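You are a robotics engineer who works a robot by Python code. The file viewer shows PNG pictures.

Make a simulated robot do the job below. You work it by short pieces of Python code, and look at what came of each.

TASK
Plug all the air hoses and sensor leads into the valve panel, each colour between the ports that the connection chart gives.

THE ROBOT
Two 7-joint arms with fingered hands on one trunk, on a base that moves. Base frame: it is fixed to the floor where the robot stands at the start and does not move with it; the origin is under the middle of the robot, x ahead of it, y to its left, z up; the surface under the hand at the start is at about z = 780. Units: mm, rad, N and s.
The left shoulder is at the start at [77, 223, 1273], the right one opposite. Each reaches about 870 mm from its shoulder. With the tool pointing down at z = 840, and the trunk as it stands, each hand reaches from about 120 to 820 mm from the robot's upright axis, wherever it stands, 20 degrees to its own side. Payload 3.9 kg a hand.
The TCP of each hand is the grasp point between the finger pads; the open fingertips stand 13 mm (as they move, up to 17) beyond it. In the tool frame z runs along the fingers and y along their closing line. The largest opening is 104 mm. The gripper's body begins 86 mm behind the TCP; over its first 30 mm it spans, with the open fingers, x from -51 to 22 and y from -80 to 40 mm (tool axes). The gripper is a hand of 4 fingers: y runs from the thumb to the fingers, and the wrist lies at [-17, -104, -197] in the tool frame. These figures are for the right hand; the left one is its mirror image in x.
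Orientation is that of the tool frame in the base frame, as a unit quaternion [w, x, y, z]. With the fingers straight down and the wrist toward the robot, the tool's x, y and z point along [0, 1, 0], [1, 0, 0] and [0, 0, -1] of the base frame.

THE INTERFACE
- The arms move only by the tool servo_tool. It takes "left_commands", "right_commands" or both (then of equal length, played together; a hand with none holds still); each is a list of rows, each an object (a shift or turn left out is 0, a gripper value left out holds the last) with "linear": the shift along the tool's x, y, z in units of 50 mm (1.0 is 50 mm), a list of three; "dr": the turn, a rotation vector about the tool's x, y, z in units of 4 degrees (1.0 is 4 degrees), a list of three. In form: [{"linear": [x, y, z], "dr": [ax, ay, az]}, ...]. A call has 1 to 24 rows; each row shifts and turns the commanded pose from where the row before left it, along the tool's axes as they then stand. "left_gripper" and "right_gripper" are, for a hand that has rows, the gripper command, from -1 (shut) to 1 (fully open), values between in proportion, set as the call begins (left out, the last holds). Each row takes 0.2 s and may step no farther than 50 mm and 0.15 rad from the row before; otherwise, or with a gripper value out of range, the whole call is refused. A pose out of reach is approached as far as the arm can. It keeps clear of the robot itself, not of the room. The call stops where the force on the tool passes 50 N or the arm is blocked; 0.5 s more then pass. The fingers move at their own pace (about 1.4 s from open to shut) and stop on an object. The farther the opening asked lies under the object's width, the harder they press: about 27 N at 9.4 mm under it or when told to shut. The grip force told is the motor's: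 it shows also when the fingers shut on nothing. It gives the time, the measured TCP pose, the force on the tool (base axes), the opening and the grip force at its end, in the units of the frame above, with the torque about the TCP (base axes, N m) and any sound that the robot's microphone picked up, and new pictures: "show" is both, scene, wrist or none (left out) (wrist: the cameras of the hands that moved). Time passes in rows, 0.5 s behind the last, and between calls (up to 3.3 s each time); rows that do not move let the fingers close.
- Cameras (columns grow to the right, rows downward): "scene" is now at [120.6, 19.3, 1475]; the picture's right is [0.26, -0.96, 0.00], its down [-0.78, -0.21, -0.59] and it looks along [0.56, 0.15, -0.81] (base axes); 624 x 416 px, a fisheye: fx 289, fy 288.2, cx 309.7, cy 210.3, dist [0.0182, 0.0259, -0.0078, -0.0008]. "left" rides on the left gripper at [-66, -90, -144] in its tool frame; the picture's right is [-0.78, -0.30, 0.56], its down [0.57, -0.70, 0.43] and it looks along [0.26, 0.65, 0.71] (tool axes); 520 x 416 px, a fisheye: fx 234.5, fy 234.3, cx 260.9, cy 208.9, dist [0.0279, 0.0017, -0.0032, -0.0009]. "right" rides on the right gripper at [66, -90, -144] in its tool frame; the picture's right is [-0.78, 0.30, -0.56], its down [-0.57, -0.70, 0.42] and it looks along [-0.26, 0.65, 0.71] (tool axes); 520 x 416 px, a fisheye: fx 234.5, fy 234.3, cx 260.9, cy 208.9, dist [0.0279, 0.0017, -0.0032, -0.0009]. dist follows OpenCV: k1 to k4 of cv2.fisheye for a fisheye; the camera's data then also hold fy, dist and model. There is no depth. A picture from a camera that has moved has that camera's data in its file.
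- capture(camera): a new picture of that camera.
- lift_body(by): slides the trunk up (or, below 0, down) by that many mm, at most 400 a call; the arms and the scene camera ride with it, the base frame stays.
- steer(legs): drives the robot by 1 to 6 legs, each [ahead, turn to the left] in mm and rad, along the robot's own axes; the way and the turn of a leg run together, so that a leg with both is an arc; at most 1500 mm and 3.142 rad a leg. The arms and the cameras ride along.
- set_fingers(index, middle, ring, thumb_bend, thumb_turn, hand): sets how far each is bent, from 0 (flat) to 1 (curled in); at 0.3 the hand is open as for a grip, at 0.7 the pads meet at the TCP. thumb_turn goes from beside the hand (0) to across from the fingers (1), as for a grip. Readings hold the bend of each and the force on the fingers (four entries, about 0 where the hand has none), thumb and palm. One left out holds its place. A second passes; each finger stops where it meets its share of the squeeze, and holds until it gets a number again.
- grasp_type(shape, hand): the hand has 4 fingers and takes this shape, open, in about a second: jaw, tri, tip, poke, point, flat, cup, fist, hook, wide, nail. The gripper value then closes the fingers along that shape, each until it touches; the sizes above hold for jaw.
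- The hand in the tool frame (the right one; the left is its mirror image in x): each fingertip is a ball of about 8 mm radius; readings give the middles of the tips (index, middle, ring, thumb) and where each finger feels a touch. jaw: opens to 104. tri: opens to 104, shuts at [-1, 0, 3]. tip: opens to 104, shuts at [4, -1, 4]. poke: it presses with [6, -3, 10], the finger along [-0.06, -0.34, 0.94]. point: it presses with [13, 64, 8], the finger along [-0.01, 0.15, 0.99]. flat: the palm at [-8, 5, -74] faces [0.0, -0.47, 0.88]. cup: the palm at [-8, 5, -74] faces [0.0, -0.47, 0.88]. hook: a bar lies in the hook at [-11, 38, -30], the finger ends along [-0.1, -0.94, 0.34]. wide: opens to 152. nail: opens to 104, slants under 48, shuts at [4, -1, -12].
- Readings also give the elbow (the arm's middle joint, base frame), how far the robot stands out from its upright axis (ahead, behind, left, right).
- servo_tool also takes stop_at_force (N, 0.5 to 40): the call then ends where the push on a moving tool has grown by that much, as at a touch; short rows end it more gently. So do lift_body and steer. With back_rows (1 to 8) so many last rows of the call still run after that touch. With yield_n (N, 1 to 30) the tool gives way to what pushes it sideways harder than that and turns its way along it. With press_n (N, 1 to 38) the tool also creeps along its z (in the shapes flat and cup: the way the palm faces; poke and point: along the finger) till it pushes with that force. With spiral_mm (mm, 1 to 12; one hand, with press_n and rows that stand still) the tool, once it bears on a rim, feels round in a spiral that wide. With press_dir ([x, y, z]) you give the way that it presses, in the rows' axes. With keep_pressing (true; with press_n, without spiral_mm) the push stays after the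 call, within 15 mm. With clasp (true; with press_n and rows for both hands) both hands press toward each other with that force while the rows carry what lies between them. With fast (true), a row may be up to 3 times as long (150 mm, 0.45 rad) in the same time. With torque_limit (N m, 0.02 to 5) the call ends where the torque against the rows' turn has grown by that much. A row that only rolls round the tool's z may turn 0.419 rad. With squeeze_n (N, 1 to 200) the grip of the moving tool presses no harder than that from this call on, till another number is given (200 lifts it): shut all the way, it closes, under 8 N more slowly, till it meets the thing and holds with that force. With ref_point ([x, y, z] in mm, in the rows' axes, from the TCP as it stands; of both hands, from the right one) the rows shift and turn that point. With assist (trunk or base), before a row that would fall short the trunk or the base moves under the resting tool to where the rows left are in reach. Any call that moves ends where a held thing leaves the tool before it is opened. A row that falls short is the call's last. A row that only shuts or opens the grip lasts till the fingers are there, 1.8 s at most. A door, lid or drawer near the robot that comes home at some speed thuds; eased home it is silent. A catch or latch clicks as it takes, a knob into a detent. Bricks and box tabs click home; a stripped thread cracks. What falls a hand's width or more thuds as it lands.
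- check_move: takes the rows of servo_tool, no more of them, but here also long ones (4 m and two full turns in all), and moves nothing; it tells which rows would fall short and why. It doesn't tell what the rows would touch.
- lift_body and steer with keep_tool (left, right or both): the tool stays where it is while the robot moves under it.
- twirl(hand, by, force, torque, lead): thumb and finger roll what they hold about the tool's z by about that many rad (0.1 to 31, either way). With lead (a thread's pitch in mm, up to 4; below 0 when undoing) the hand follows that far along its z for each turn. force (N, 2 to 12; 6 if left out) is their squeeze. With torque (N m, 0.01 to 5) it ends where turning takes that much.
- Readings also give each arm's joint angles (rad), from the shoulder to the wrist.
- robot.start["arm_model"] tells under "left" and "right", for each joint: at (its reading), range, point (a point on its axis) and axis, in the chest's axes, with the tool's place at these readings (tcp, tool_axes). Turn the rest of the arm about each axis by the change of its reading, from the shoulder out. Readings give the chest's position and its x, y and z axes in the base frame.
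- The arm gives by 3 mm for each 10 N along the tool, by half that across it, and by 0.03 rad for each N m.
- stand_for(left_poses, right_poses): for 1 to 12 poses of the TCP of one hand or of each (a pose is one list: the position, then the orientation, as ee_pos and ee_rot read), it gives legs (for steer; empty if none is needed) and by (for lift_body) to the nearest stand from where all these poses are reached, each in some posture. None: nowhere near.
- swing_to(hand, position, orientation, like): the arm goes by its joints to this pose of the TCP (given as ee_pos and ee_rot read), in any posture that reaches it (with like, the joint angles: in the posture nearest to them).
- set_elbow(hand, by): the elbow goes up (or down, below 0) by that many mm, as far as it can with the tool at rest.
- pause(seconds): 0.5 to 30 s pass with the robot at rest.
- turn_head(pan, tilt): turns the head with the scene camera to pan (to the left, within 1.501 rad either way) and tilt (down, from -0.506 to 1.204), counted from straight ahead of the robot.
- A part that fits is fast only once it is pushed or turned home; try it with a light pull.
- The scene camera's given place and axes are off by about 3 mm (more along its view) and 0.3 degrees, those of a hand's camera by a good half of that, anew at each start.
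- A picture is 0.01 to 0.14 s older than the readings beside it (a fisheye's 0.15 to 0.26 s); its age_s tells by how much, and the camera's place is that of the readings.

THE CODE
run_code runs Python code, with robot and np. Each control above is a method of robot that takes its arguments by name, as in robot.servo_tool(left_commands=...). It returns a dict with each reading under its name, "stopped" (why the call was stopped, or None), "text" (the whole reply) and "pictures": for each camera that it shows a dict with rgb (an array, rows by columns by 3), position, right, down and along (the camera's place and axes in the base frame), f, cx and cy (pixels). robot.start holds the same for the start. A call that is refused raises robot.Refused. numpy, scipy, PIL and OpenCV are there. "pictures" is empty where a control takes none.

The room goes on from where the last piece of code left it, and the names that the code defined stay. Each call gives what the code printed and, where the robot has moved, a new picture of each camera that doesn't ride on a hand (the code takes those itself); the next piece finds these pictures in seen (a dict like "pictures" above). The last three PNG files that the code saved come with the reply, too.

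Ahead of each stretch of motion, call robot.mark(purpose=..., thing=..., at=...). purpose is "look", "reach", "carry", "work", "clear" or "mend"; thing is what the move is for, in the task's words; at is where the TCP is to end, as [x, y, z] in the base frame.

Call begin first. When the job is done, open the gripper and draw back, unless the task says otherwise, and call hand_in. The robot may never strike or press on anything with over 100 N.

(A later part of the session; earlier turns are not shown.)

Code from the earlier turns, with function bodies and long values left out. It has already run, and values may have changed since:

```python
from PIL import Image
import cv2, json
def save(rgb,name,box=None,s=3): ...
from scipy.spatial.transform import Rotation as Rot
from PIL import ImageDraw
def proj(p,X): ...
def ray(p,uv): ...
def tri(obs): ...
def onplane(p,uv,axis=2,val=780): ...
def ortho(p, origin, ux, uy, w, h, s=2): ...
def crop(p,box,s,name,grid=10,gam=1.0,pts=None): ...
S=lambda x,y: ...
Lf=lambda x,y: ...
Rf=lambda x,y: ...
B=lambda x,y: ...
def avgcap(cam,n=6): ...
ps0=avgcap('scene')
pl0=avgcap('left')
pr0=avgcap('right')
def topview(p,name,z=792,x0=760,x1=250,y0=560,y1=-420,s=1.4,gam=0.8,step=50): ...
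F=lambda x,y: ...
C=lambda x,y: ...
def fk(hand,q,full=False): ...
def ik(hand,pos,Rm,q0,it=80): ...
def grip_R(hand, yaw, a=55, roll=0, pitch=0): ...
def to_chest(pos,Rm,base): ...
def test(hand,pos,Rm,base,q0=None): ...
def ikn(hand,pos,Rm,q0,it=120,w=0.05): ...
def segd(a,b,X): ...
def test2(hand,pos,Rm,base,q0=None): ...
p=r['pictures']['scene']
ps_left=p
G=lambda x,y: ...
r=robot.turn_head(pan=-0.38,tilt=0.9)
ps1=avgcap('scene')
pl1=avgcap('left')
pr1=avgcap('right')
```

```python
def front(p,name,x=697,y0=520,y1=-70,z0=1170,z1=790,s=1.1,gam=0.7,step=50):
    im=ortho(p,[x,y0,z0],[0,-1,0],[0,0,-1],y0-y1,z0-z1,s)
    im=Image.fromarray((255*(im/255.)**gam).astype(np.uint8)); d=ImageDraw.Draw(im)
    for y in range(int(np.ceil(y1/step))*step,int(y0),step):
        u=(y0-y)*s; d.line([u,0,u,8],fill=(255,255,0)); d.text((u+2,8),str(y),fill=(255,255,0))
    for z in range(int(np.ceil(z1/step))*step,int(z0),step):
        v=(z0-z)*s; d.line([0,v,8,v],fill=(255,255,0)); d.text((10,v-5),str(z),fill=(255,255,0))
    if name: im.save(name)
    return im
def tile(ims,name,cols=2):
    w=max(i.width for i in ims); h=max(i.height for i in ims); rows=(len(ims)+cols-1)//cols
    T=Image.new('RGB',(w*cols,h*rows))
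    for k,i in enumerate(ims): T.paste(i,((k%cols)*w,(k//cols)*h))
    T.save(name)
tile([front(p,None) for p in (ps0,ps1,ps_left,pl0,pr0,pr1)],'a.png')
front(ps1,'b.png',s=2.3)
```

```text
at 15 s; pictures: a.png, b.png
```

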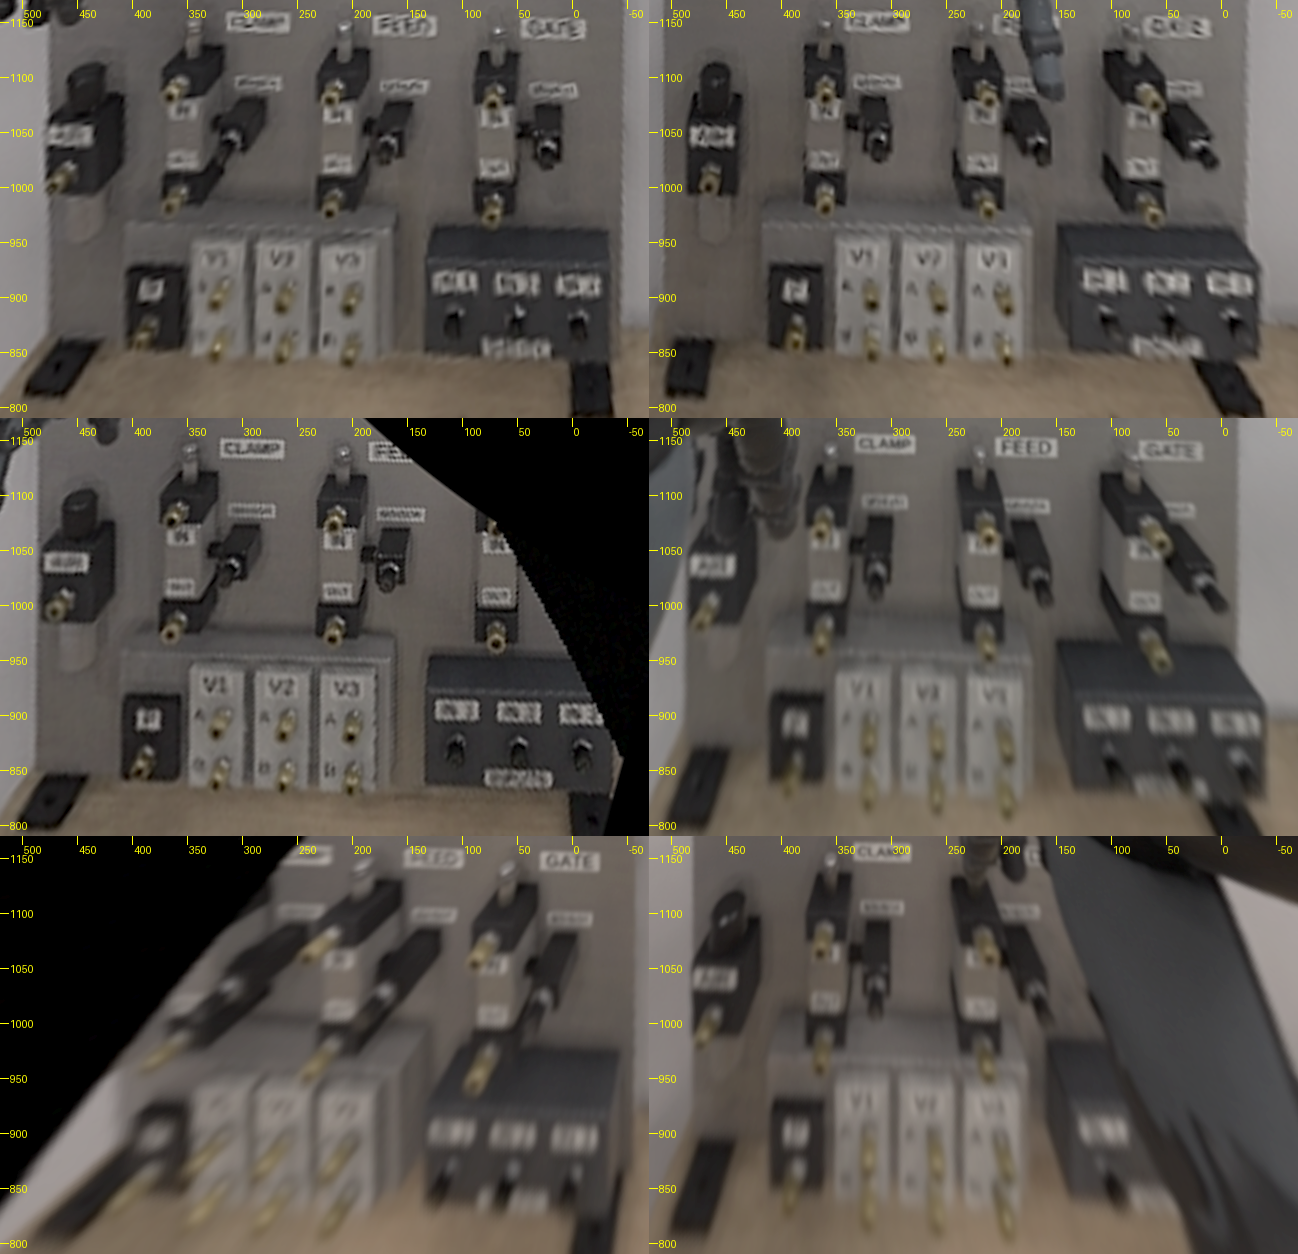

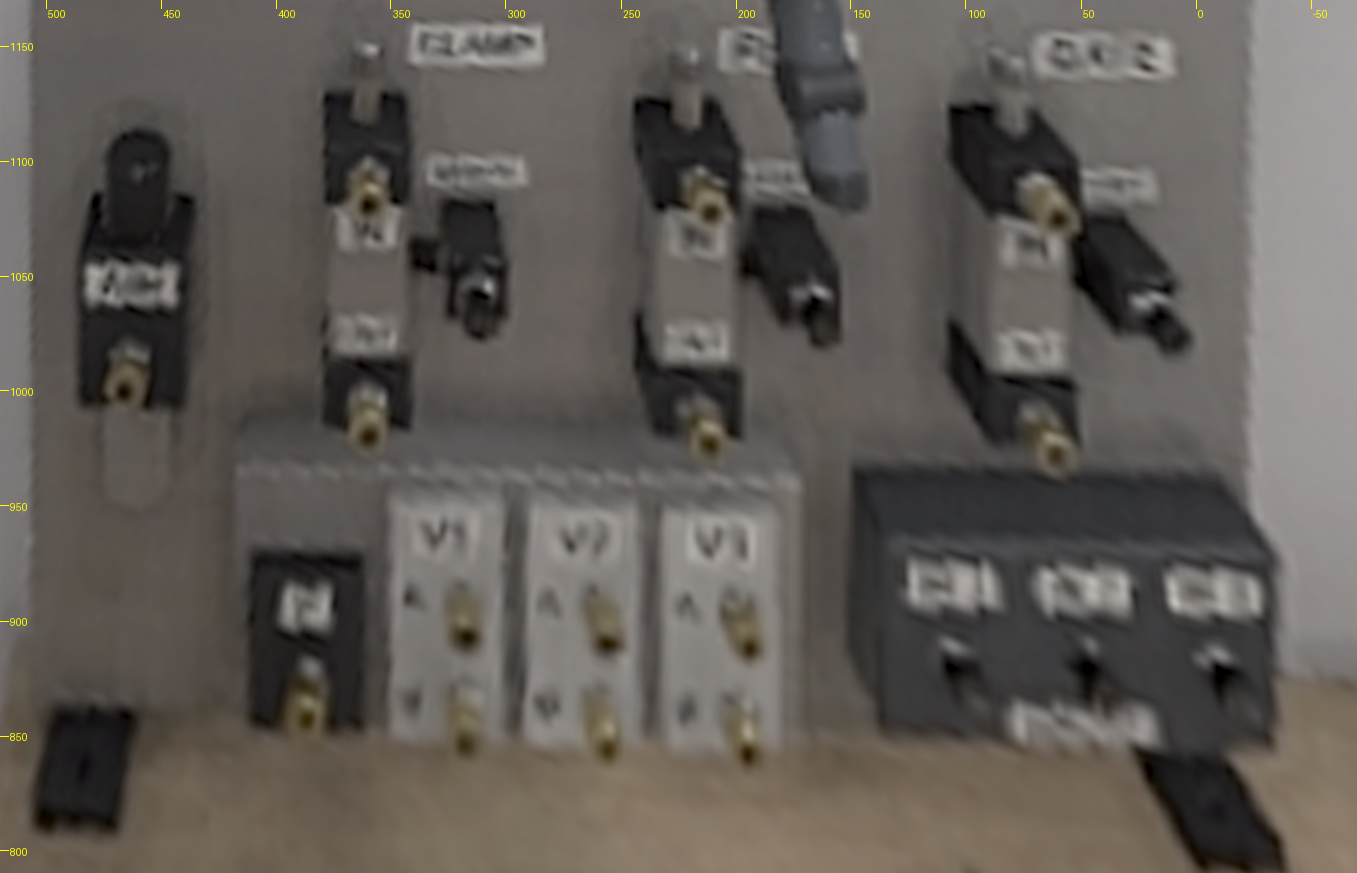

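```python
from scipy.optimize import least_squares
from scipy.ndimage import gaussian_filter
CAL={'scene':np.zeros(6),'left':np.zeros(6),'right':np.zeros(6)}
def corr(p,d):
    Rm=np.c_[p['right'],p['down'],p['along']]; U,_,Vt=np.linalg.svd(Rm); Rm=U@Vt
    R2=Rm@Rot.from_rotvec(d[:3]).as_matrix(); q=dict(p)
    q['position']=p['position']+Rm@d[3:6]; q['right'],q['down'],q['along']=R2.T
    return q
VIEWS=[]
def addview(p,cam): VIEWS.append(dict(p=p,cam=cam,d=np.zeros(6))); return len(VIEWS)-1
for p,c in ((ps0,'scene'),(ps1,'scene'),(ps_left,'scene'),(pl0,'left'),(pl1,'left'),(pr0,'right'),(pr1,'right')): addview(p,c)
def V(i): v=VIEWS[i]; return corr(v['p'],CAL[v['cam']]+v['d'])
FE={}
def feat(n,X,ax,w,h,ref): FE[n]=dict(X=np.array(X,float),ax=ax,w=w,h=h,ref=ref,obs={})
for n,X,w,h in [('AIRl',(697,462,1043),50,28),('cOUTl',(699,360,1020),36,22),('fOUTl',(699,217,1018),36,22),('gOUTl',(699,72,1015),36,22),('Pl',(700,386,905),34,30),
  ('V1l',(700,325,933),40,26),('V2l',(700,265,933),40,26),('V3l',(700,205,932),40,26),('IN1l',(697,106,912),50,28),('IN2l',(697,50,911),50,28),('IN3l',(697,-6,910),50,28),
  ('CLAMPl',(735,302,1128),70,30),('FEEDl',(735,160,1128),70,30),('GATEl',(735,15,1128),70,30)]: feat(n,X,0,w,h,0)
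for n,X in dict(k1=(690,98),k2=(647,-278),k3=(422,148),k4=(305,113)).items(): feat(n,(*X,787),2,30,30,0)
PL0=dict(Y1L=(650,405),Y1R=(646,-72),G1L=(617,232),G1R=(603,-244),G2L=(572,250),B1L=(552,102),G3L=(530,170),Y2L=(516,480),Y2R=(501,0),R1L=(486,249),B2L=(476,486),B2R=(425,6),Y3L=(398,506),Y3R=(385,27),B3L=(350,470),B3R=(335,-10))
for n,X in PL0.items(): feat(n,(*X,798),2,44,30,0)
def patch(p,f,m,s=2,X=None):
    X=f['X'] if X is None else X
    ux=np.array([0,-1.,0]); uy=np.array([0,0,-1.]) if f['ax']==0 else np.array([-1.,0,0])
    w=f['w']+2*m; h=f['h']+2*m
    im=ortho(p,X-ux*w/2-uy*h/2,ux,uy,w,h,s).astype(np.float32)
    return im,ux,uy
def match(n,i,m=12,thr=0.75,s=2,bl=1.5):
    f=FE[n]; p=V(i); uv=proj(p,f['X']); H,W=p['rgb'].shape[:2]
    f['obs'].pop(i,None)
    if not(6<uv[0]<W-6 and 6<uv[1]<H-6): return None
    if i==f['ref']:
        f['obs'][i]=uv; return 1
    T,ux,uy=patch(V(f['ref']),f,0,s); I,_,_=patch(p,f,m,s)
    T=gaussian_filter(T,(bl*s,bl*s,0)); I=gaussian_filter(I,(bl*s,bl*s,0))
    C=cv2.matchTemplate(I,T,cv2.TM_CCOEFF_NORMED); j,k=np.unravel_index(C.argmax(),C.shape)
    if C.max()<thr or j in(0,C.shape[0]-1) or k in (0,C.shape[1]-1): return None
    dj=(C[j-1,k]-C[j+1,k])/(2*(C[j-1,k]-2*C[j,k]+C[j+1,k])); dk=(C[j,k-1]-C[j,k+1])/(2*(C[j,k-1]-2*C[j,k]+C[j,k+1]))
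    f['obs'][i]=proj(p,f['X']+ux*((k+dk)/s-m)+uy*((j+dj)/s-m)); return C.max()
def BA(verbose=True):
    names=[n for n in FE if len(FE[n]['obs'])>=2]; cams=list(CAL)
    x0=np.r_[np.concatenate([CAL[c] for c in cams]),np.concatenate([v['d'] for v in VIEWS]),np.concatenate([FE[n]['X'] for n in names])]
    nv=len(VIEWS)
    byv=[[(k,FE[n]['obs'][i]) for k,n in enumerate(names) if i in FE[n]['obs']] for i in range(nv)]
    sc=np.array([[.005]*3+[3]*3,[.003]*3+[1.7]*3,[.003]*3+[1.7]*3]); sv=np.array([.001]*3+[.5]*3)
    def res(x,raw=False):
        c=x[:18].reshape(3,6); d=x[18:18+6*nv].reshape(nv,6); X=x[18+6*nv:].reshape(-1,3); out=[]
        for i,v in enumerate(VIEWS):
            if not byv[i]: out.append(np.zeros(0)); continue
            p=corr(v['p'],c[cams.index(v['cam'])]+d[i])
            e=(proj(p,X[[k for k,_ in byv[i]]])-np.array([u for _,u in byv[i]])).ravel()/0.3
            out.append(e if raw else np.sign(e)*np.sqrt(2*(np.sqrt(1+e*e)-1)))
        if raw: return out
        return np.concatenate(out+[(c/sc).ravel(),(d/sv).ravel()])
    xs=np.r_[sc.ravel(),np.tile(sv,nv),np.ones(3*len(names))]
    r=least_squares(res,x0,x_scale=xs,max_nfev=30); x=r.x
    for k,c in enumerate(cams): CAL[c]=x[6*k:6*k+6]
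    for i,v in enumerate(VIEWS): v['d']=x[18+6*i:24+6*i]
    for k,n in enumerate(names): FE[n]['X']=x[18+6*nv+3*k:21+6*nv+3*k]
    if verbose:
        print('rms',[(len(e)//2,round(float(0.3*np.sqrt(np.mean(e**2))),2)) if len(e) else None for e in res(x,True)])
        for c in cams: print(c,np.degrees(CAL[c][:3]).round(2),CAL[c][3:].round(1))
for it in range(3):
    for n in FE:
        for i in range(len(VIEWS)): match(n,i,m=16 if it==0 else 7)
    BA()
for n,f in FE.items(): print(n,f['X'].round(1),sorted(f['obs']))
for v in VIEWS: print(np.degrees(v['d'][:3]).round(2),v['d'][3:].round(1))
```

```text
rms [(34, 0.14), (32, 0.14), (24, 0.14), (27, 0.14), (6, 0.15), (23, 0.22), (20, 0.11)]
scene [-0.31  0.07 -0.25] [1.2 2.8 4.9]
left [ 0.15  0.01 -0.15] [ 0.5 -1.1  0.5]
right [-0.09  0.08 -0.04] [ 2.1  0.9 -1.1]
rms [(34, 0.13), (32, 0.14), (24, 0.15), (32, 0.13), (10, 0.12), (23, 0.21), (20, 0.12)]
scene [-0.31  0.07 -0.26] [1.2 2.8 5. ]
left [ 0.15  0.01 -0.14] [ 0.5 -1.1  0.5]
right [-0.1   0.08 -0.04] [ 2.1  0.8 -1. ]
rms [(34, 0.14), (32, 0.14), (24, 0.15), (32, 0.13), (10, 0.12), (23, 0.21), (20, 0.12)]
scene [-0.31  0.07 -0.26] [1.1 2.8 5. ]
left [ 0.15  0.01 -0.14] [ 0.5 -1.1  0.5]
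right [-0.1   0.08 -0.04] [ 2.   0.8 -1. ]
AIRl [ 703.8  470.5 1025.1] [0, 2, 3, 6]
cOUTl [ 703.9  365.1 1003.8] [0, 1, 2, 3, 4, 6]
fOUTl [ 700.6  216.9 1005.3] [0, 1, 2, 3, 4, 5, 6]
gOUTl [ 697.2   70.7 1006.3] [0, 1, 2, 3, 5]
Pl [702.3 387.4 888.7] [0, 1, 2, 3, 4, 5, 6]
V1l [701.2 325.2 920.6] [0, 1, 2, 3, 4, 6]
V2l [699.4 264.3 921.5] [0, 1, 2, 3, 4, 6]
V3l [697.8 203.8 922.1] [0, 1, 2, 3, 4, 5, 6]
IN1l [694.8 104.2 902.8] [0, 1, 2, 3, 5, 6]
IN2l [693.3  47.6 904.3] [0, 1, 2, 3, 5]
IN3l [692.1  -7.2 904.4] [0, 1, 2, 3, 5]
CLAMPl [ 740.7  304.4 1114. ] [0, 1, 2, 3, 4, 6]
FEEDl [ 736.4  160.8 1118.3] [0, 3, 5]
GATEl [ 732.8   14.2 1121.6] [0, 1, 3, 5]
k1 [683.7  95.1 782. ] [0, 1, 2, 3, 4, 5, 6]
k2 [ 643.5 -280.2  781.9] [0, 1, 3, 5, 6]
k3 [417.1 144.6 783.5] [0, 1, 2, 3, 5, 6]
k4 [301.3 109.7 782.6] [0, 1, 3]
Y1L [641.9 401.  792.5] [0, 1, 2, 3, 5, 6]
Y1R [641.8 -74.4 793.5] [0, 1, 3]
G1L [613.1 229.1 791.2] [0, 1, 2, 5]
G1R [ 605.7 -249.4  792.2] [0, 1, 3, 5, 6]
G2L [567.3 245.8 792.3] [0, 1, 2, 3, 5]
B1L [546.6  97.9 792.3] [0, 1, 2, 3, 5]
G3L [528.1 167.8 790.6] [0, 1, 2, 3, 5]
Y2L [510.6 476.7 792.7] [0, 1, 2, 3, 6]
Y2R [495.9  -1.9 793.6] [0, 1, 3, 5, 6]
R1L [483.3 244.2 790.5] [0, 1, 2, 3, 5, 6]
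B2L [471.2 478.6 792.2] [0, 1, 2, 3, 4, 6]
B2R [422.1  -2.6 791.4] [0, 1, 3, 5]
Y3L [393.8 501.  791.2] [0, 1, 2, 3, 6]
Y3R [382.8  23.1 791.5] [0, 1, 3, 5]
B3L [346.3 464.4 791.3] [0, 1, 2, 3, 4, 6]
B3R [332.5 -12.3 791.6] [0, 1, 5]
[-0.01 -0.01 -0.02] [-0.1  0.1 -0.2]
[-0.    0.02 -0.01] [ 0.  -0.1 -0. ]
[ 0.   -0.    0.01] [0.1 0.1 0.4]
[-0.01 -0.02 -0.01] [ 0.3 -0.   0.3]
[ 0.03  0.02 -0.  ] [-0.2 -0.1 -0.3]
[-0.    0.02  0.01] [0.2 0.  0.2]
[-0.01 -0.02 -0.01] [ 0.   0.1 -0.3]
at 15 s; pictures: none, as the robot has not moved
```

```python
from scipy.spatial.transform import Slerp
from scipy.interpolate import CubicSpline, PchipInterpolator
ST={'r':r}
def q2R(q): return Rot.from_quat([q[1],q[2],q[3],q[0]]).as_matrix()
def R2q(Rm): x,y,z,w=Rot.from_matrix(Rm).as_quat(); return [w,x,y,z]
def pose(hand): r=ST['r']; return np.array(r[hand+'_ee_pos'],float),q2R(r[hand+'_ee_rot'])
KAP={'right':13.,'left':-13.}; PIN={'right':np.array([4,-.5,3.8]),'left':np.array([-4,-.5,3.8])}
def GP(hand,c,yaw,a=55,roll=0,pitch=0):
    Rm=grip_R(hand,yaw,a,roll,pitch)@Rot.from_euler('z',KAP[hand],degrees=True).as_matrix()
    return np.array(c,float)-Rm@PIN[hand],Rm
def rows_through(p0,R0,wps,step=32,astep=0.11,ease=True,nmin=1):
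    P=[p0]+[np.array(w[0],float) for w in wps]; Rs=[R0]+[w[1] for w in wps]
    d=[max(np.linalg.norm(P[i+1]-P[i])/step,np.linalg.norm(Rot.from_matrix(Rs[i].T@Rs[i+1]).as_rotvec())/astep,1e-3) for i in range(len(P)-1)]
    t=np.r_[0,np.cumsum(d)]; T=t[-1]
    sp=PchipInterpolator(t,np.array(P)) if len(P)>2 else (lambda u:P[0]+(P[1]-P[0])*u/T)
    sl=Slerp(t,Rot.from_matrix(np.array(Rs)))
    n=max(int(np.ceil(T))+(2 if ease and T>2 else 0),nmin)
    while True:
        w=np.ones(n)
        if ease and n>4: w[0]=.4;w[1]=.8;w[-1]=.3;w[-2]=.65
        u=np.minimum(np.cumsum(w)/w.sum()*T,T); rows=[]; p,Rm=p0,R0; ok=True; path=[]
        for k in u:
            pn=np.array(sp(k)); Rn=sl(k).as_matrix()
            l=Rm.T@(pn-p); dr=Rot.from_matrix(Rm.T@Rn).as_rotvec()
            if np.linalg.norm(l)>49 or np.linalg.norm(dr)>.147: ok=False
            rows.append({'linear':(l/50).tolist(),'dr':(dr/np.radians(4)).tolist()}); p,Rm=pn,Rn; path.append((pn,Rn))
        if ok: return rows,path
        n+=1
def gv(mm): return float(np.clip(-1+2*mm/104,-1,1))
def brief(hand,r=None):
    r=r or ST['r']; p,Rm=np.array(r[hand+'_ee_pos']),q2R(r[hand+'_ee_rot'])
    print('t',r['time'],'stop',r['stopped'],'| pinch',(p+Rm@PIN[hand]).round(1),'F',r[hand+'_force'],'T',r[hand+'_ft_torque'],'w',r[hand+'_grip_width'],'gf',r[hand+'_grip_force'])
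    ft=r[hand+'_fingertips']; print('   tips',ft[0],ft[3],'ff',r[hand+'_finger forces'],'q',np.round(r[hand+'_joint angles'],2).tolist(),'elb',r[hand+'_elbow'])
    for l in r['text'].split('\n'):
        k=l.split(':')[0]
        if not(k.startswith(('left_','right_','time','trunk travel','robot x','stands out','chest','head pan')) and ('touch' not in k or not k.startswith(hand))): print('   >',l)
def move(hand,wps,grip=None,step=32,astep=0.11,ease=True,check=False,quiet=False,nmin=1,tail=0,**kw):
    p0,R0=pose(hand); rows,path=rows_through(p0,R0,wps,step,astep,ease,nmin)
    rows+= [{'linear':[0,0,0],'dr':[0,0,0]}]*tail
    if check:
        if len(rows)>24: rows,path=rows_through(p0,R0,wps,45,0.14,False)
        c=robot.check_move(**{hand+'_commands':rows[:24]}); print(len(rows),c['text']); return path
    for k in range(0,len(rows),24):
        a={hand+'_commands':rows[k:k+24]}
        if grip is not None: a[hand+'_gripper']=gv(grip)
        r=robot.servo_tool(**a,**kw); ST['r']=r
        if r['stopped']: break
    if not quiet:
        brief(hand); p,Rm=pose(hand)
        print('   err',(p-wps[-1][0]).round(1),np.degrees(Rot.from_matrix(Rm@wps[-1][1].T).as_rotvec()).round(1))
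    return r
def cam(c,n=4): return corr(avgcap(c,n),CAL[c])
pre=GP('right',[590,395,880],88.6,55,0)
path=move('right',[pre],check=True)
path=move('right',[pre,GP('right',[642,403,791],88.6,55,-6)],check=True)
print(GP('right',[642,403,791],88.6,55,6)[1]@np.array([0,0,-100]))
```

```text
14 every row is in reach
right fingertips at the last pose, as now bent (base frame): [[651.0, 387.0, 878.0], [646.0, 369.0, 864.0], [640.0, 348.0, 854.0], [533.0, 401.0, 888.0]]
17 every row is in reach
right fingertips at the last pose, as now bent (base frame): [[703.0, 395.0, 795.0], [699.0, 377.0, 780.0], [695.0, 356.0, 770.0], [584.0, 409.0, 792.0]]
[  7.15854228 -57.5497216   81.46646437]
at 15 s; pictures: scene
```

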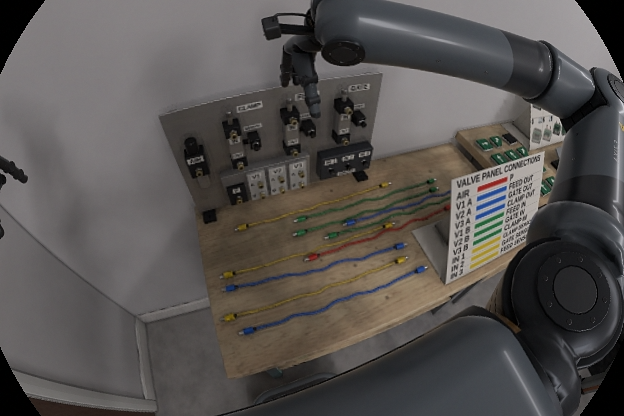

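```python
robot.mark(purpose='reach',thing='yellow sensor lead, left plug',at=[642,400,792])
ST['r']=robot.grasp_type(shape='tip',hand='right')
pre=GP('right',[605,400,850],88.6,55,-5)
r=move('right',[pre],grip=26)
print(r['right_fingertips'],r['right_bend'])
pr2=avgcap('right'); ps2=avgcap('scene'); pl2=avgcap('left')
crop(pr2,(0,0,520,416),2.6,'a.png',grid=50,gam=0.7)
crop(ps2,(170,130,330,290),6,'b.png',grid=20,gam=0.7)
crop(pl2,(400,80,520,260),6,'c.png',grid=20,gam=0.7)
```

```text
t 19.7 stop None | pinch [602.8 397.9 849.6] F [0.4, 0.0, -0.5] T [0.02, 0.0, -0.01] w 28.0 gf 0.0
   tips [8.6, 20.5, 3.5] [1.1, -21.7, 2.7] ff [0.1, 0.1, 0.1, 0.1, 0.0, 0.0] q [0.64, 0.78, -1.27, 1.67, 0.09, -0.64, 2.04] elb [268.2, 31.6, 1107.4]
   > right joints allow a turn about the tool's z of: [2.618, -2.269]
   err [-2.2 -2.  -0.4] [-0.1  0.2 -0.3]
[[8.6, 20.5, 3.5], [-11.1, -2.8, -44.9], [-30.2, -6.4, -54.3], [1.1, -21.7, 2.7]] [0.61, 0.93, 0.95, 0.59, 1.0]
at 20 s; pictures: scene, a.png, b.png, c.png
```

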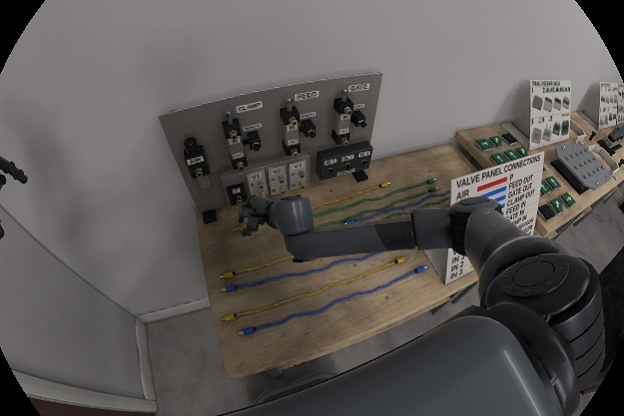

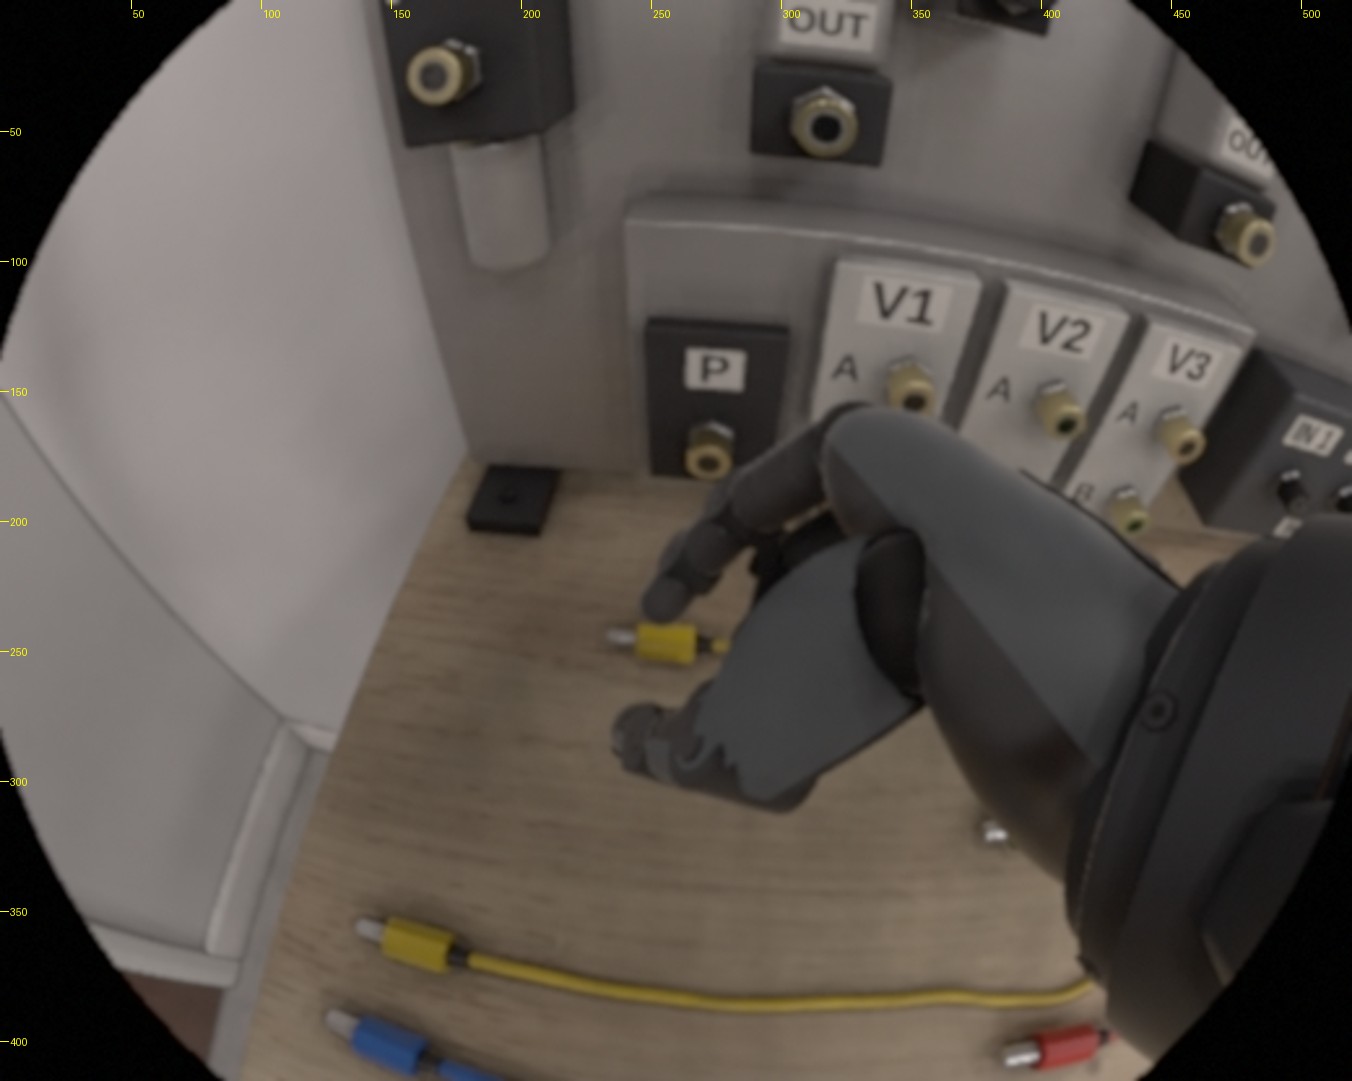

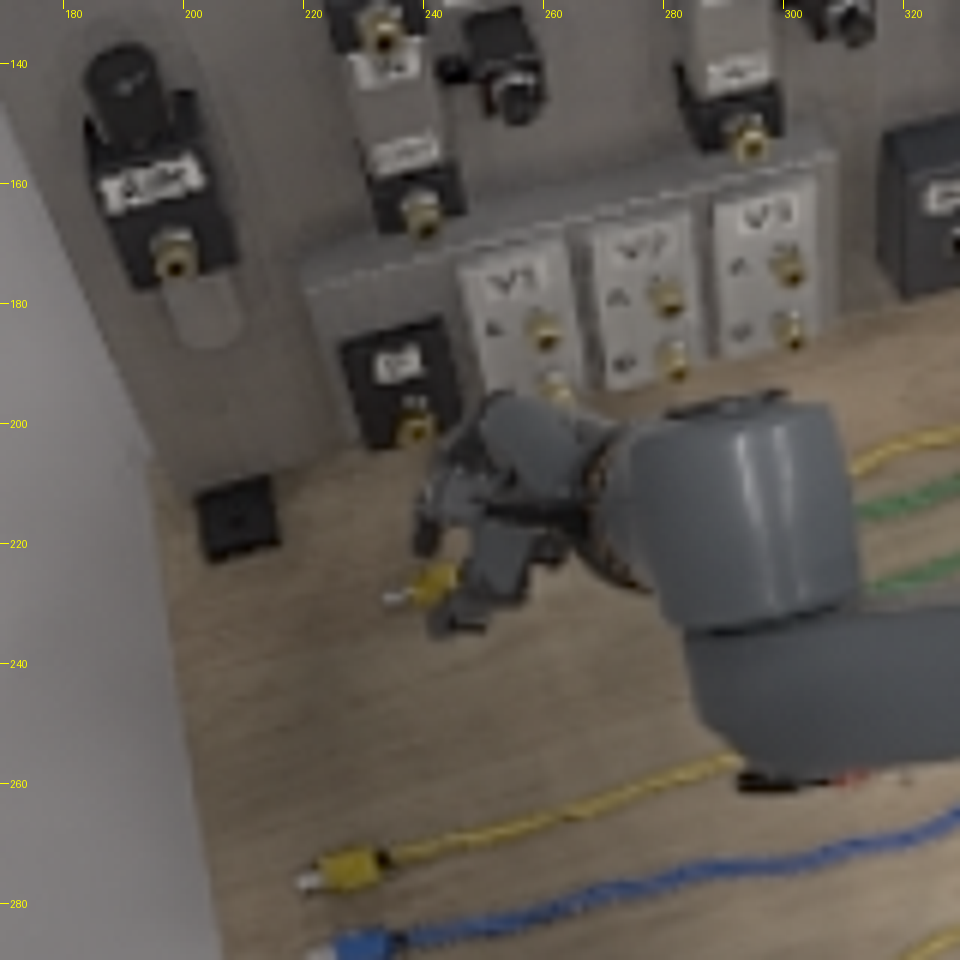

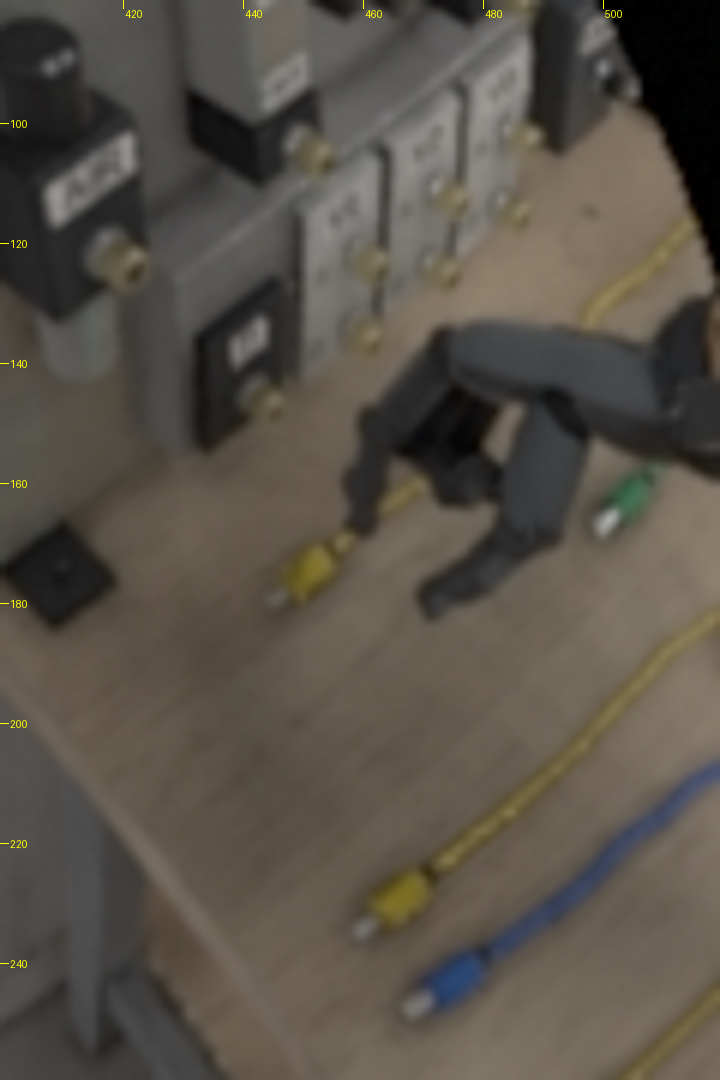

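```python
i=addview(pr2,'right'); 
for it in range(2):
    for n in FE:
        if FE[n]['ax']==0 or n[0]=='k': print(n,match(n,i,m=6,thr=0.8),end='; ')
    print(); BA()
print(np.degrees(VIEWS[i]['d'][:3]).round(2),VIEWS[i]['d'][3:].round(1))
def zoomtop(p,c,z,name=None,w=70,h=44,s=9,gam=0.7,step=10,pts=None):
    x0=c[0]+h/2; y0=c[1]+w/2
    im=ortho(p,[x0,y0,z],[0,-1,0],[-1,0,0],w,h,s)
    im=Image.fromarray((255*(im/255.)**gam).astype(np.uint8)); d=ImageDraw.Draw(im)
    for y in range(int(np.ceil((y0-w)/step))*step,int(y0),step):
        u=(y0-y)*s; d.line([u,0,u,8],fill=(255,255,0)); d.text((u+2,8),str(y),fill=(255,255,0))
    for x in range(int(np.ceil((x0-h)/step))*step,int(x0),step):
        v=(x0-x)*s; d.line([0,v,8,v],fill=(255,255,0)); d.text((10,v-5),str(x),fill=(255,255,0))
    if name: im.save(name)
    return im
p=V(i)
tile([zoomtop(p,FE[n]['X'],790) for n in ('Y1L','Y2L','B2L','R1L')],'a.png')
crop(p,(115,340,195,416),14,'b.png',gam=0.7)
print(p['position'])
```

```text
AIRl None; cOUTl 0.92628074; fOUTl None; gOUTl None; Pl 0.9617366; V1l 0.81687963; V2l 0.8342136; V3l 0.8437724; IN1l 0.93587136; IN2l None; IN3l None; CLAMPl None; FEEDl None; GATEl None; k1 None; k2 None; k3 None; k4 None; 
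rms [(34, 0.14), (32, 0.14), (24, 0.15), (32, 0.14), (10, 0.17), (23, 0.2), (20, 0.12), (6, 0.1)]
scene [-0.32  0.08 -0.26] [1.  3.4 5.7]
left [ 0.13  0.04 -0.14] [ 0.9 -0.7  1.1]
right [-0.15  0.08 -0.09] [ 1.2  0.7 -0.5]
AIRl None; cOUTl 0.9400553; fOUTl None; gOUTl None; Pl 0.9633102; V1l 0.81617737; V2l 0.83033496; V3l 0.84450686; IN1l 0.94061357; IN2l None; IN3l None; CLAMPl None; FEEDl None; GATEl None; k1 None; k2 None; k3 None; k4 None; 
rms [(34, 0.14), (32, 0.15), (24, 0.16), (32, 0.14), (10, 0.18), (23, 0.2), (20, 0.13), (6, 0.2)]
scene [-0.32  0.09 -0.26] [0.9 3.4 5.7]
left [ 0.14  0.04 -0.14] [ 0.9 -0.7  1.1]
right [-0.15  0.09 -0.09] [ 1.2  0.8 -0.6]
[ 0.01 -0.01 -0.03] [-0.2 -0.2 -0.1]
[ 516.20365066  382.5717938  1010.22108682]
at 20 s; pictures: a.png, b.png
```

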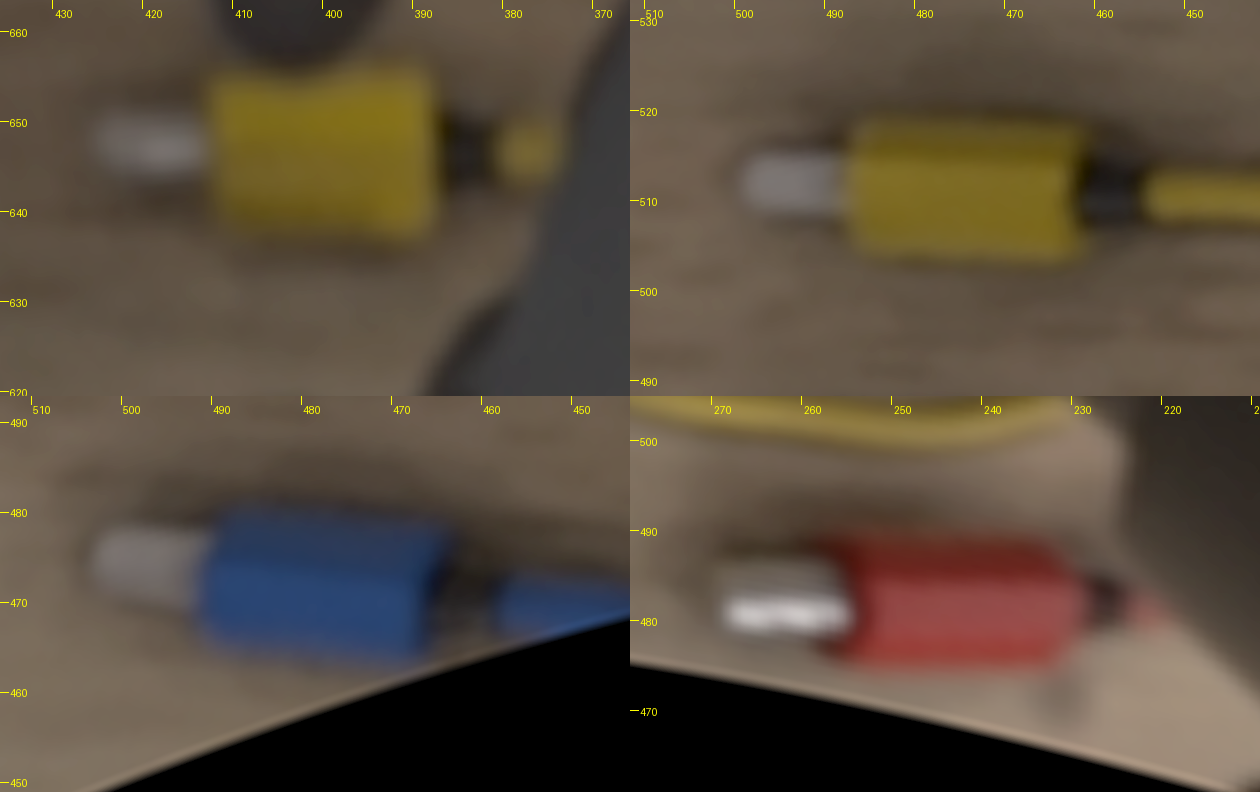

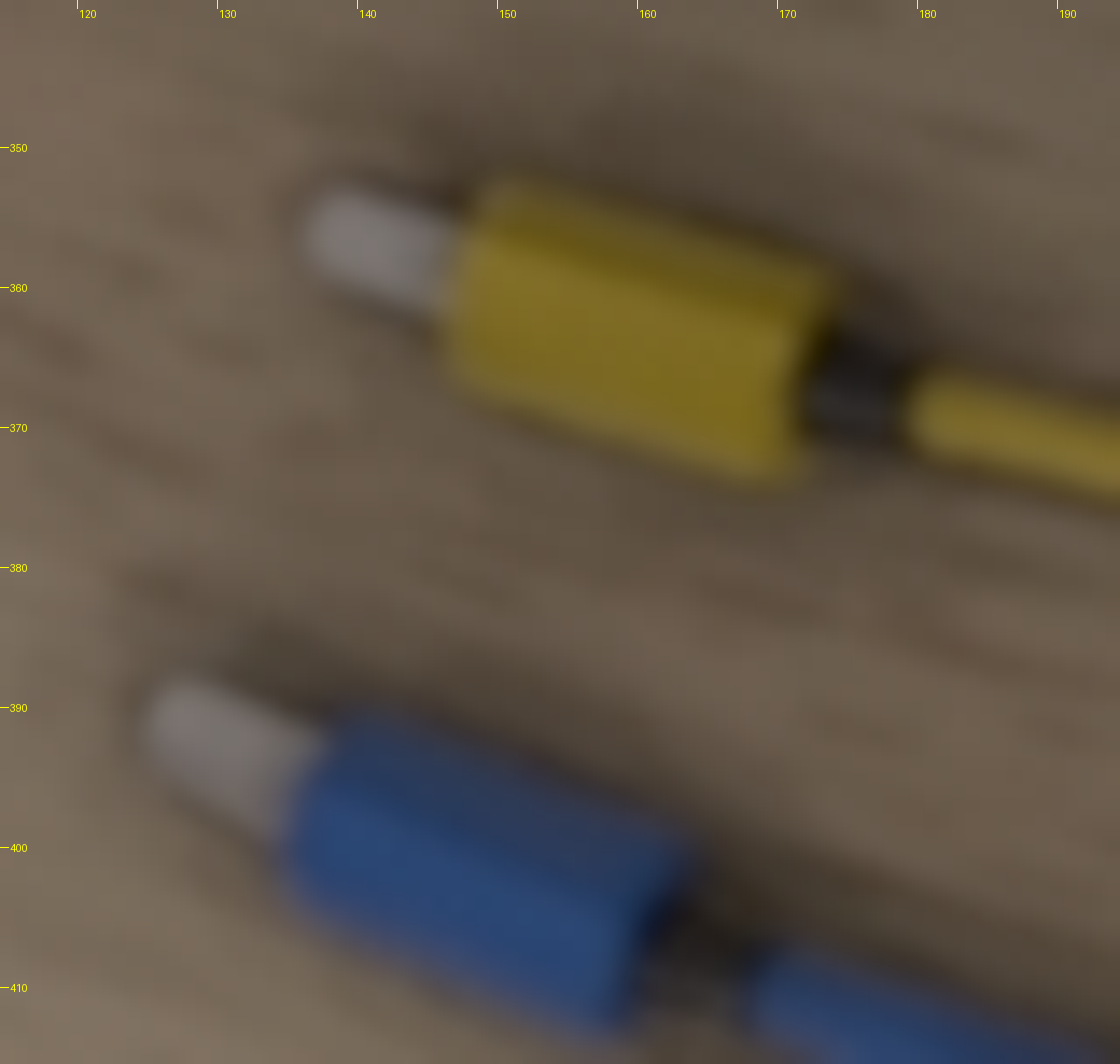

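```python
print([FE[k]['X'].round(1) for k in ('k1','k2','k3','k4')])
PIN['right']=np.array([4.6,-.7,3.4]); PIN['left']=np.array([-4.6,-.7,3.4]); KAP={'right':12.4,'left':-12.4}
c=np.array([646.0,399.5,790])
r=move('right',[GP('right',c+[-6,0,28],89,65,-5),GP('right',c+[0,0,13],89,65,-5)],step=14,grip=26)
p=cam('right'); 
tile([zoomtop(p,c,790,w=100,h=80,s=6.5),crop(p,(200,130,400,310),3,None,gam=.7)],'a.png')
crop(cam('left'),(400,80,520,260),6,'c.png',grid=20,gam=0.7)
```

```text
[array([683.3,  95.1, 781.2]), array([ 643. , -280.1,  781.3]), array([416.7, 144.6, 782.8]), array([300.9, 109.6, 781.9])]
t 21.5 stop None | pinch [646.7 401.2 803.7] F [-4.7, 0.4, 0.0] T [0.0, -0.22, -0.04] w 24.7 gf 0.0
   tips [8.6, 17.8, 4.5] [1.1, -21.7, 2.7] ff [4.5, 0.0, 0.1, 0.1, 0.0, 0.0] q [0.75, 0.6, -1.36, 1.38, 0.14, -0.65, 1.95] elb [301.2, 86.3, 1101.8]
   > right_touch: [[14.1, 41.9, -41.9], -, -, -]
   > right joints allow a turn about the tool's z of: [1.745, -1.571]
   err [0.7 1.7 0.7] [ 0.3 -0.4  0.3]
at 22 s; pictures: scene, a.png, c.png
```

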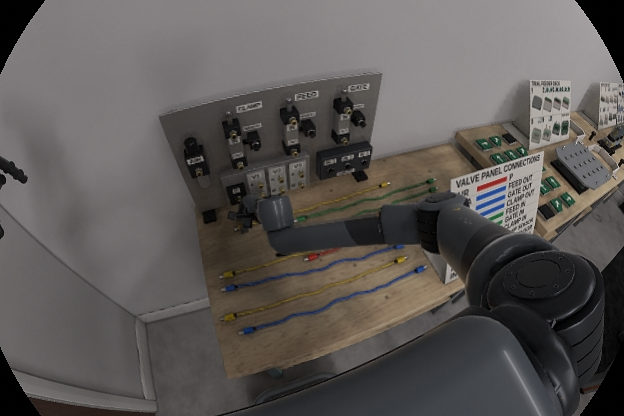

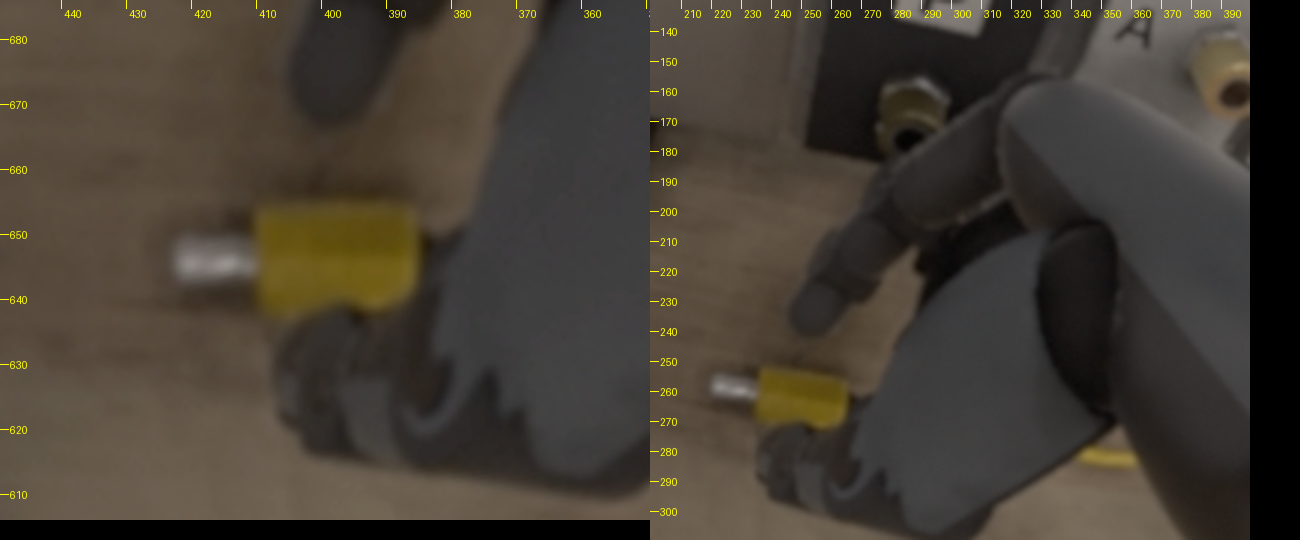

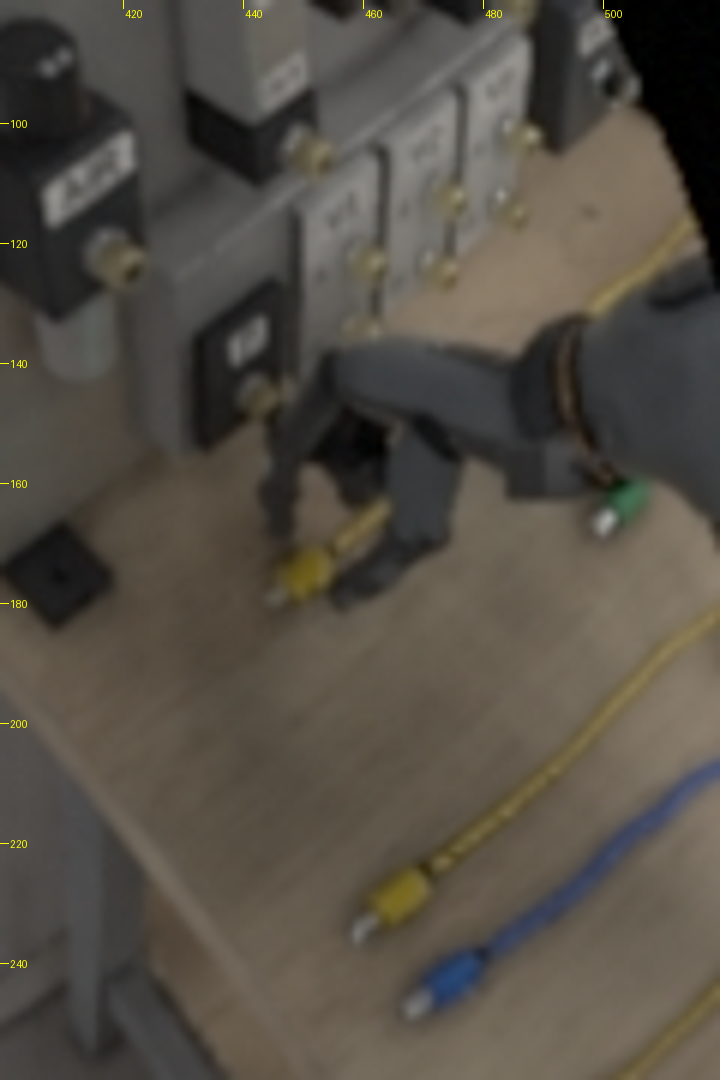

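```python
c=np.array([645.0,398,789])
r=move('right',[GP('right',c,89,65,-5)],step=3,stop_at_force=4,ease=False)
p=cam('right'); 
tile([zoomtop(p,c,790,w=100,h=80,s=6.5),crop(p,(200,130,400,310),3,None,gam=.7)],'a.png')
```

```text
t 23.6 stop stopped in row 6 (right hand): the force on the tool changed by as much as was asked; the commanded pose now lies on the row's line, as far along as the tool got | pinch [647.4 398.9 793.5] F [0.2, -0.1, -0.3] T [0.01, 0.03, 0.0] w 26.9 gf 0.0
   tips [8.6, 19.6, 3.6] [1.1, -21.7, 2.7] ff [0.0, 0.0, 0.0, 0.0, 0.3, 0.1] q [0.76, 0.59, -1.39, 1.34, 0.14, -0.63, 1.97] elb [301.2, 85.3, 1100.2]
   > right joints allow a turn about the tool's z of: [1.745, -1.571]
   > stopped in row 6 (right hand): the force on the tool changed by as much as was asked; the commanded pose now lies on the row's line, as far along as the tool got
   err [2.4 0.9 4.5] [-0.  -0.1  0.3]
at 24 s; pictures: scene, a.png
```

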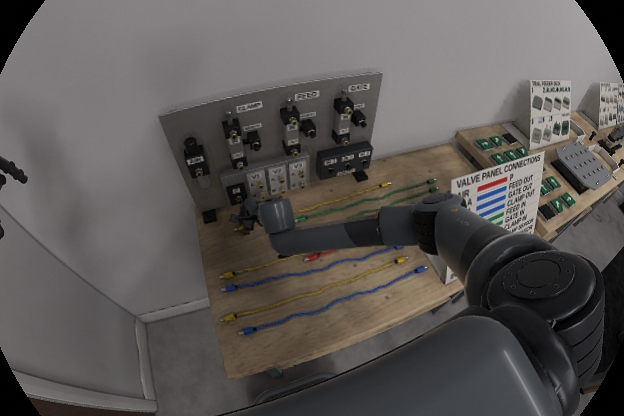

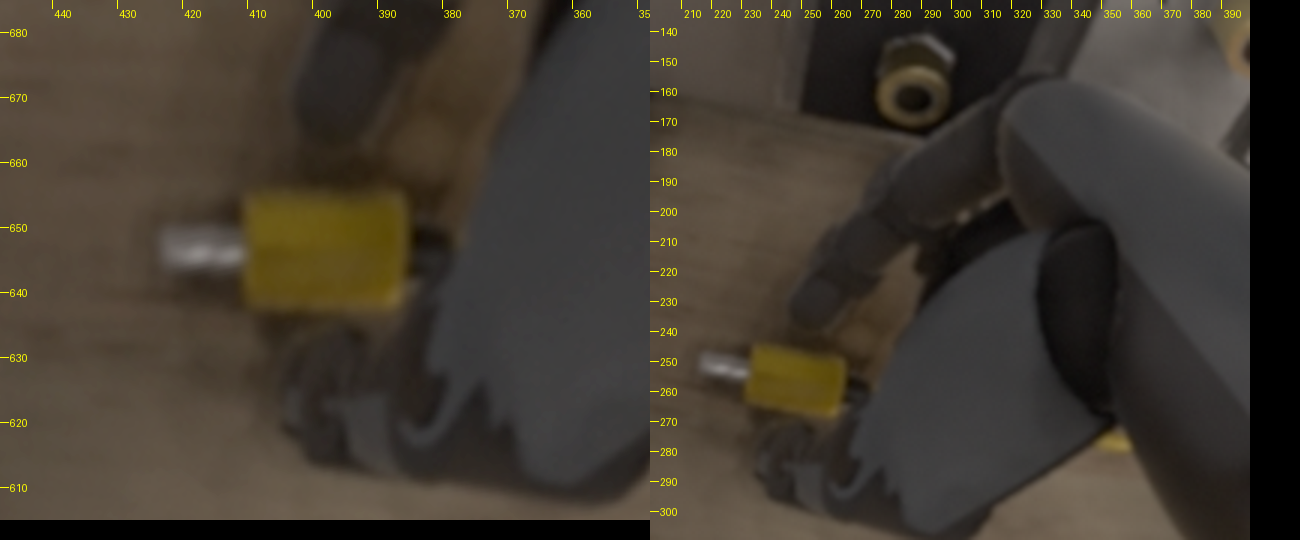

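```python
p0,R0=pose('right')
r=move('right',[(p0+[-0.7,-0.3,-3],R0)],step=1,stop_at_force=2.5,ease=False)
r=robot.servo_tool(right_commands=[{'linear':[0,0,0]}],right_gripper=-1); ST['r']=r; brief('right')
p=cam('right'); 
tile([zoomtop(p,c,790,w=100,h=80,s=6.5),crop(p,(200,200,310,310),5,None,gam=.7)],'a.png')
```

```text
t 24.8 stop stopped in row 3 (right hand): the force on the tool changed by as much as was asked; the commanded pose now lies on the row's line, as far along as the tool got | pinch [647.6 399.  793.8] F [0.5, 1.0, 0.1] T [-0.02, -0.01, -0.03] w 27.0 gf 0.1
   tips [8.6, 19.6, 3.6] [0.3, -22.2, 3.1] ff [0.1, 0.0, 0.1, 0.0, 0.1, 0.1] q [0.76, 0.59, -1.39, 1.34, 0.14, -0.63, 1.97] elb [301.2, 85.3, 1100.2]
   > right joints allow a turn about the tool's z of: [1.745, -1.571]
   > stopped in row 3 (right hand): the force on the tool changed by as much as was asked; the commanded pose now lies on the row's line, as far along as the tool got
   err [0.9 0.4 3.3] [-0.1  0.1 -0.1]
t 26.4 stop None | pinch [647.6 399.3 794.7] F [-0.2, 0.3, 3.6] T [0.06, 0.05, -0.03] w 4.8 gf 26.7
   tips [6.5, 5.0, 3.8] [-5.0, -9.8, 2.0] ff [23.8, 0.1, 0.0, 0.0, 21.8, 0.0] q [0.76, 0.59, -1.39, 1.35, 0.14, -0.63, 1.97] elb [302.5, 87.5, 1101.8]
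   > right_touch: [[4.4, 3.9, 6.2], -, -, [-3.0, -5.9, 3.9]]
   > right joints allow a turn about the tool's z of: [1.745, -1.571]
at 26 s; pictures: scene, a.png
```

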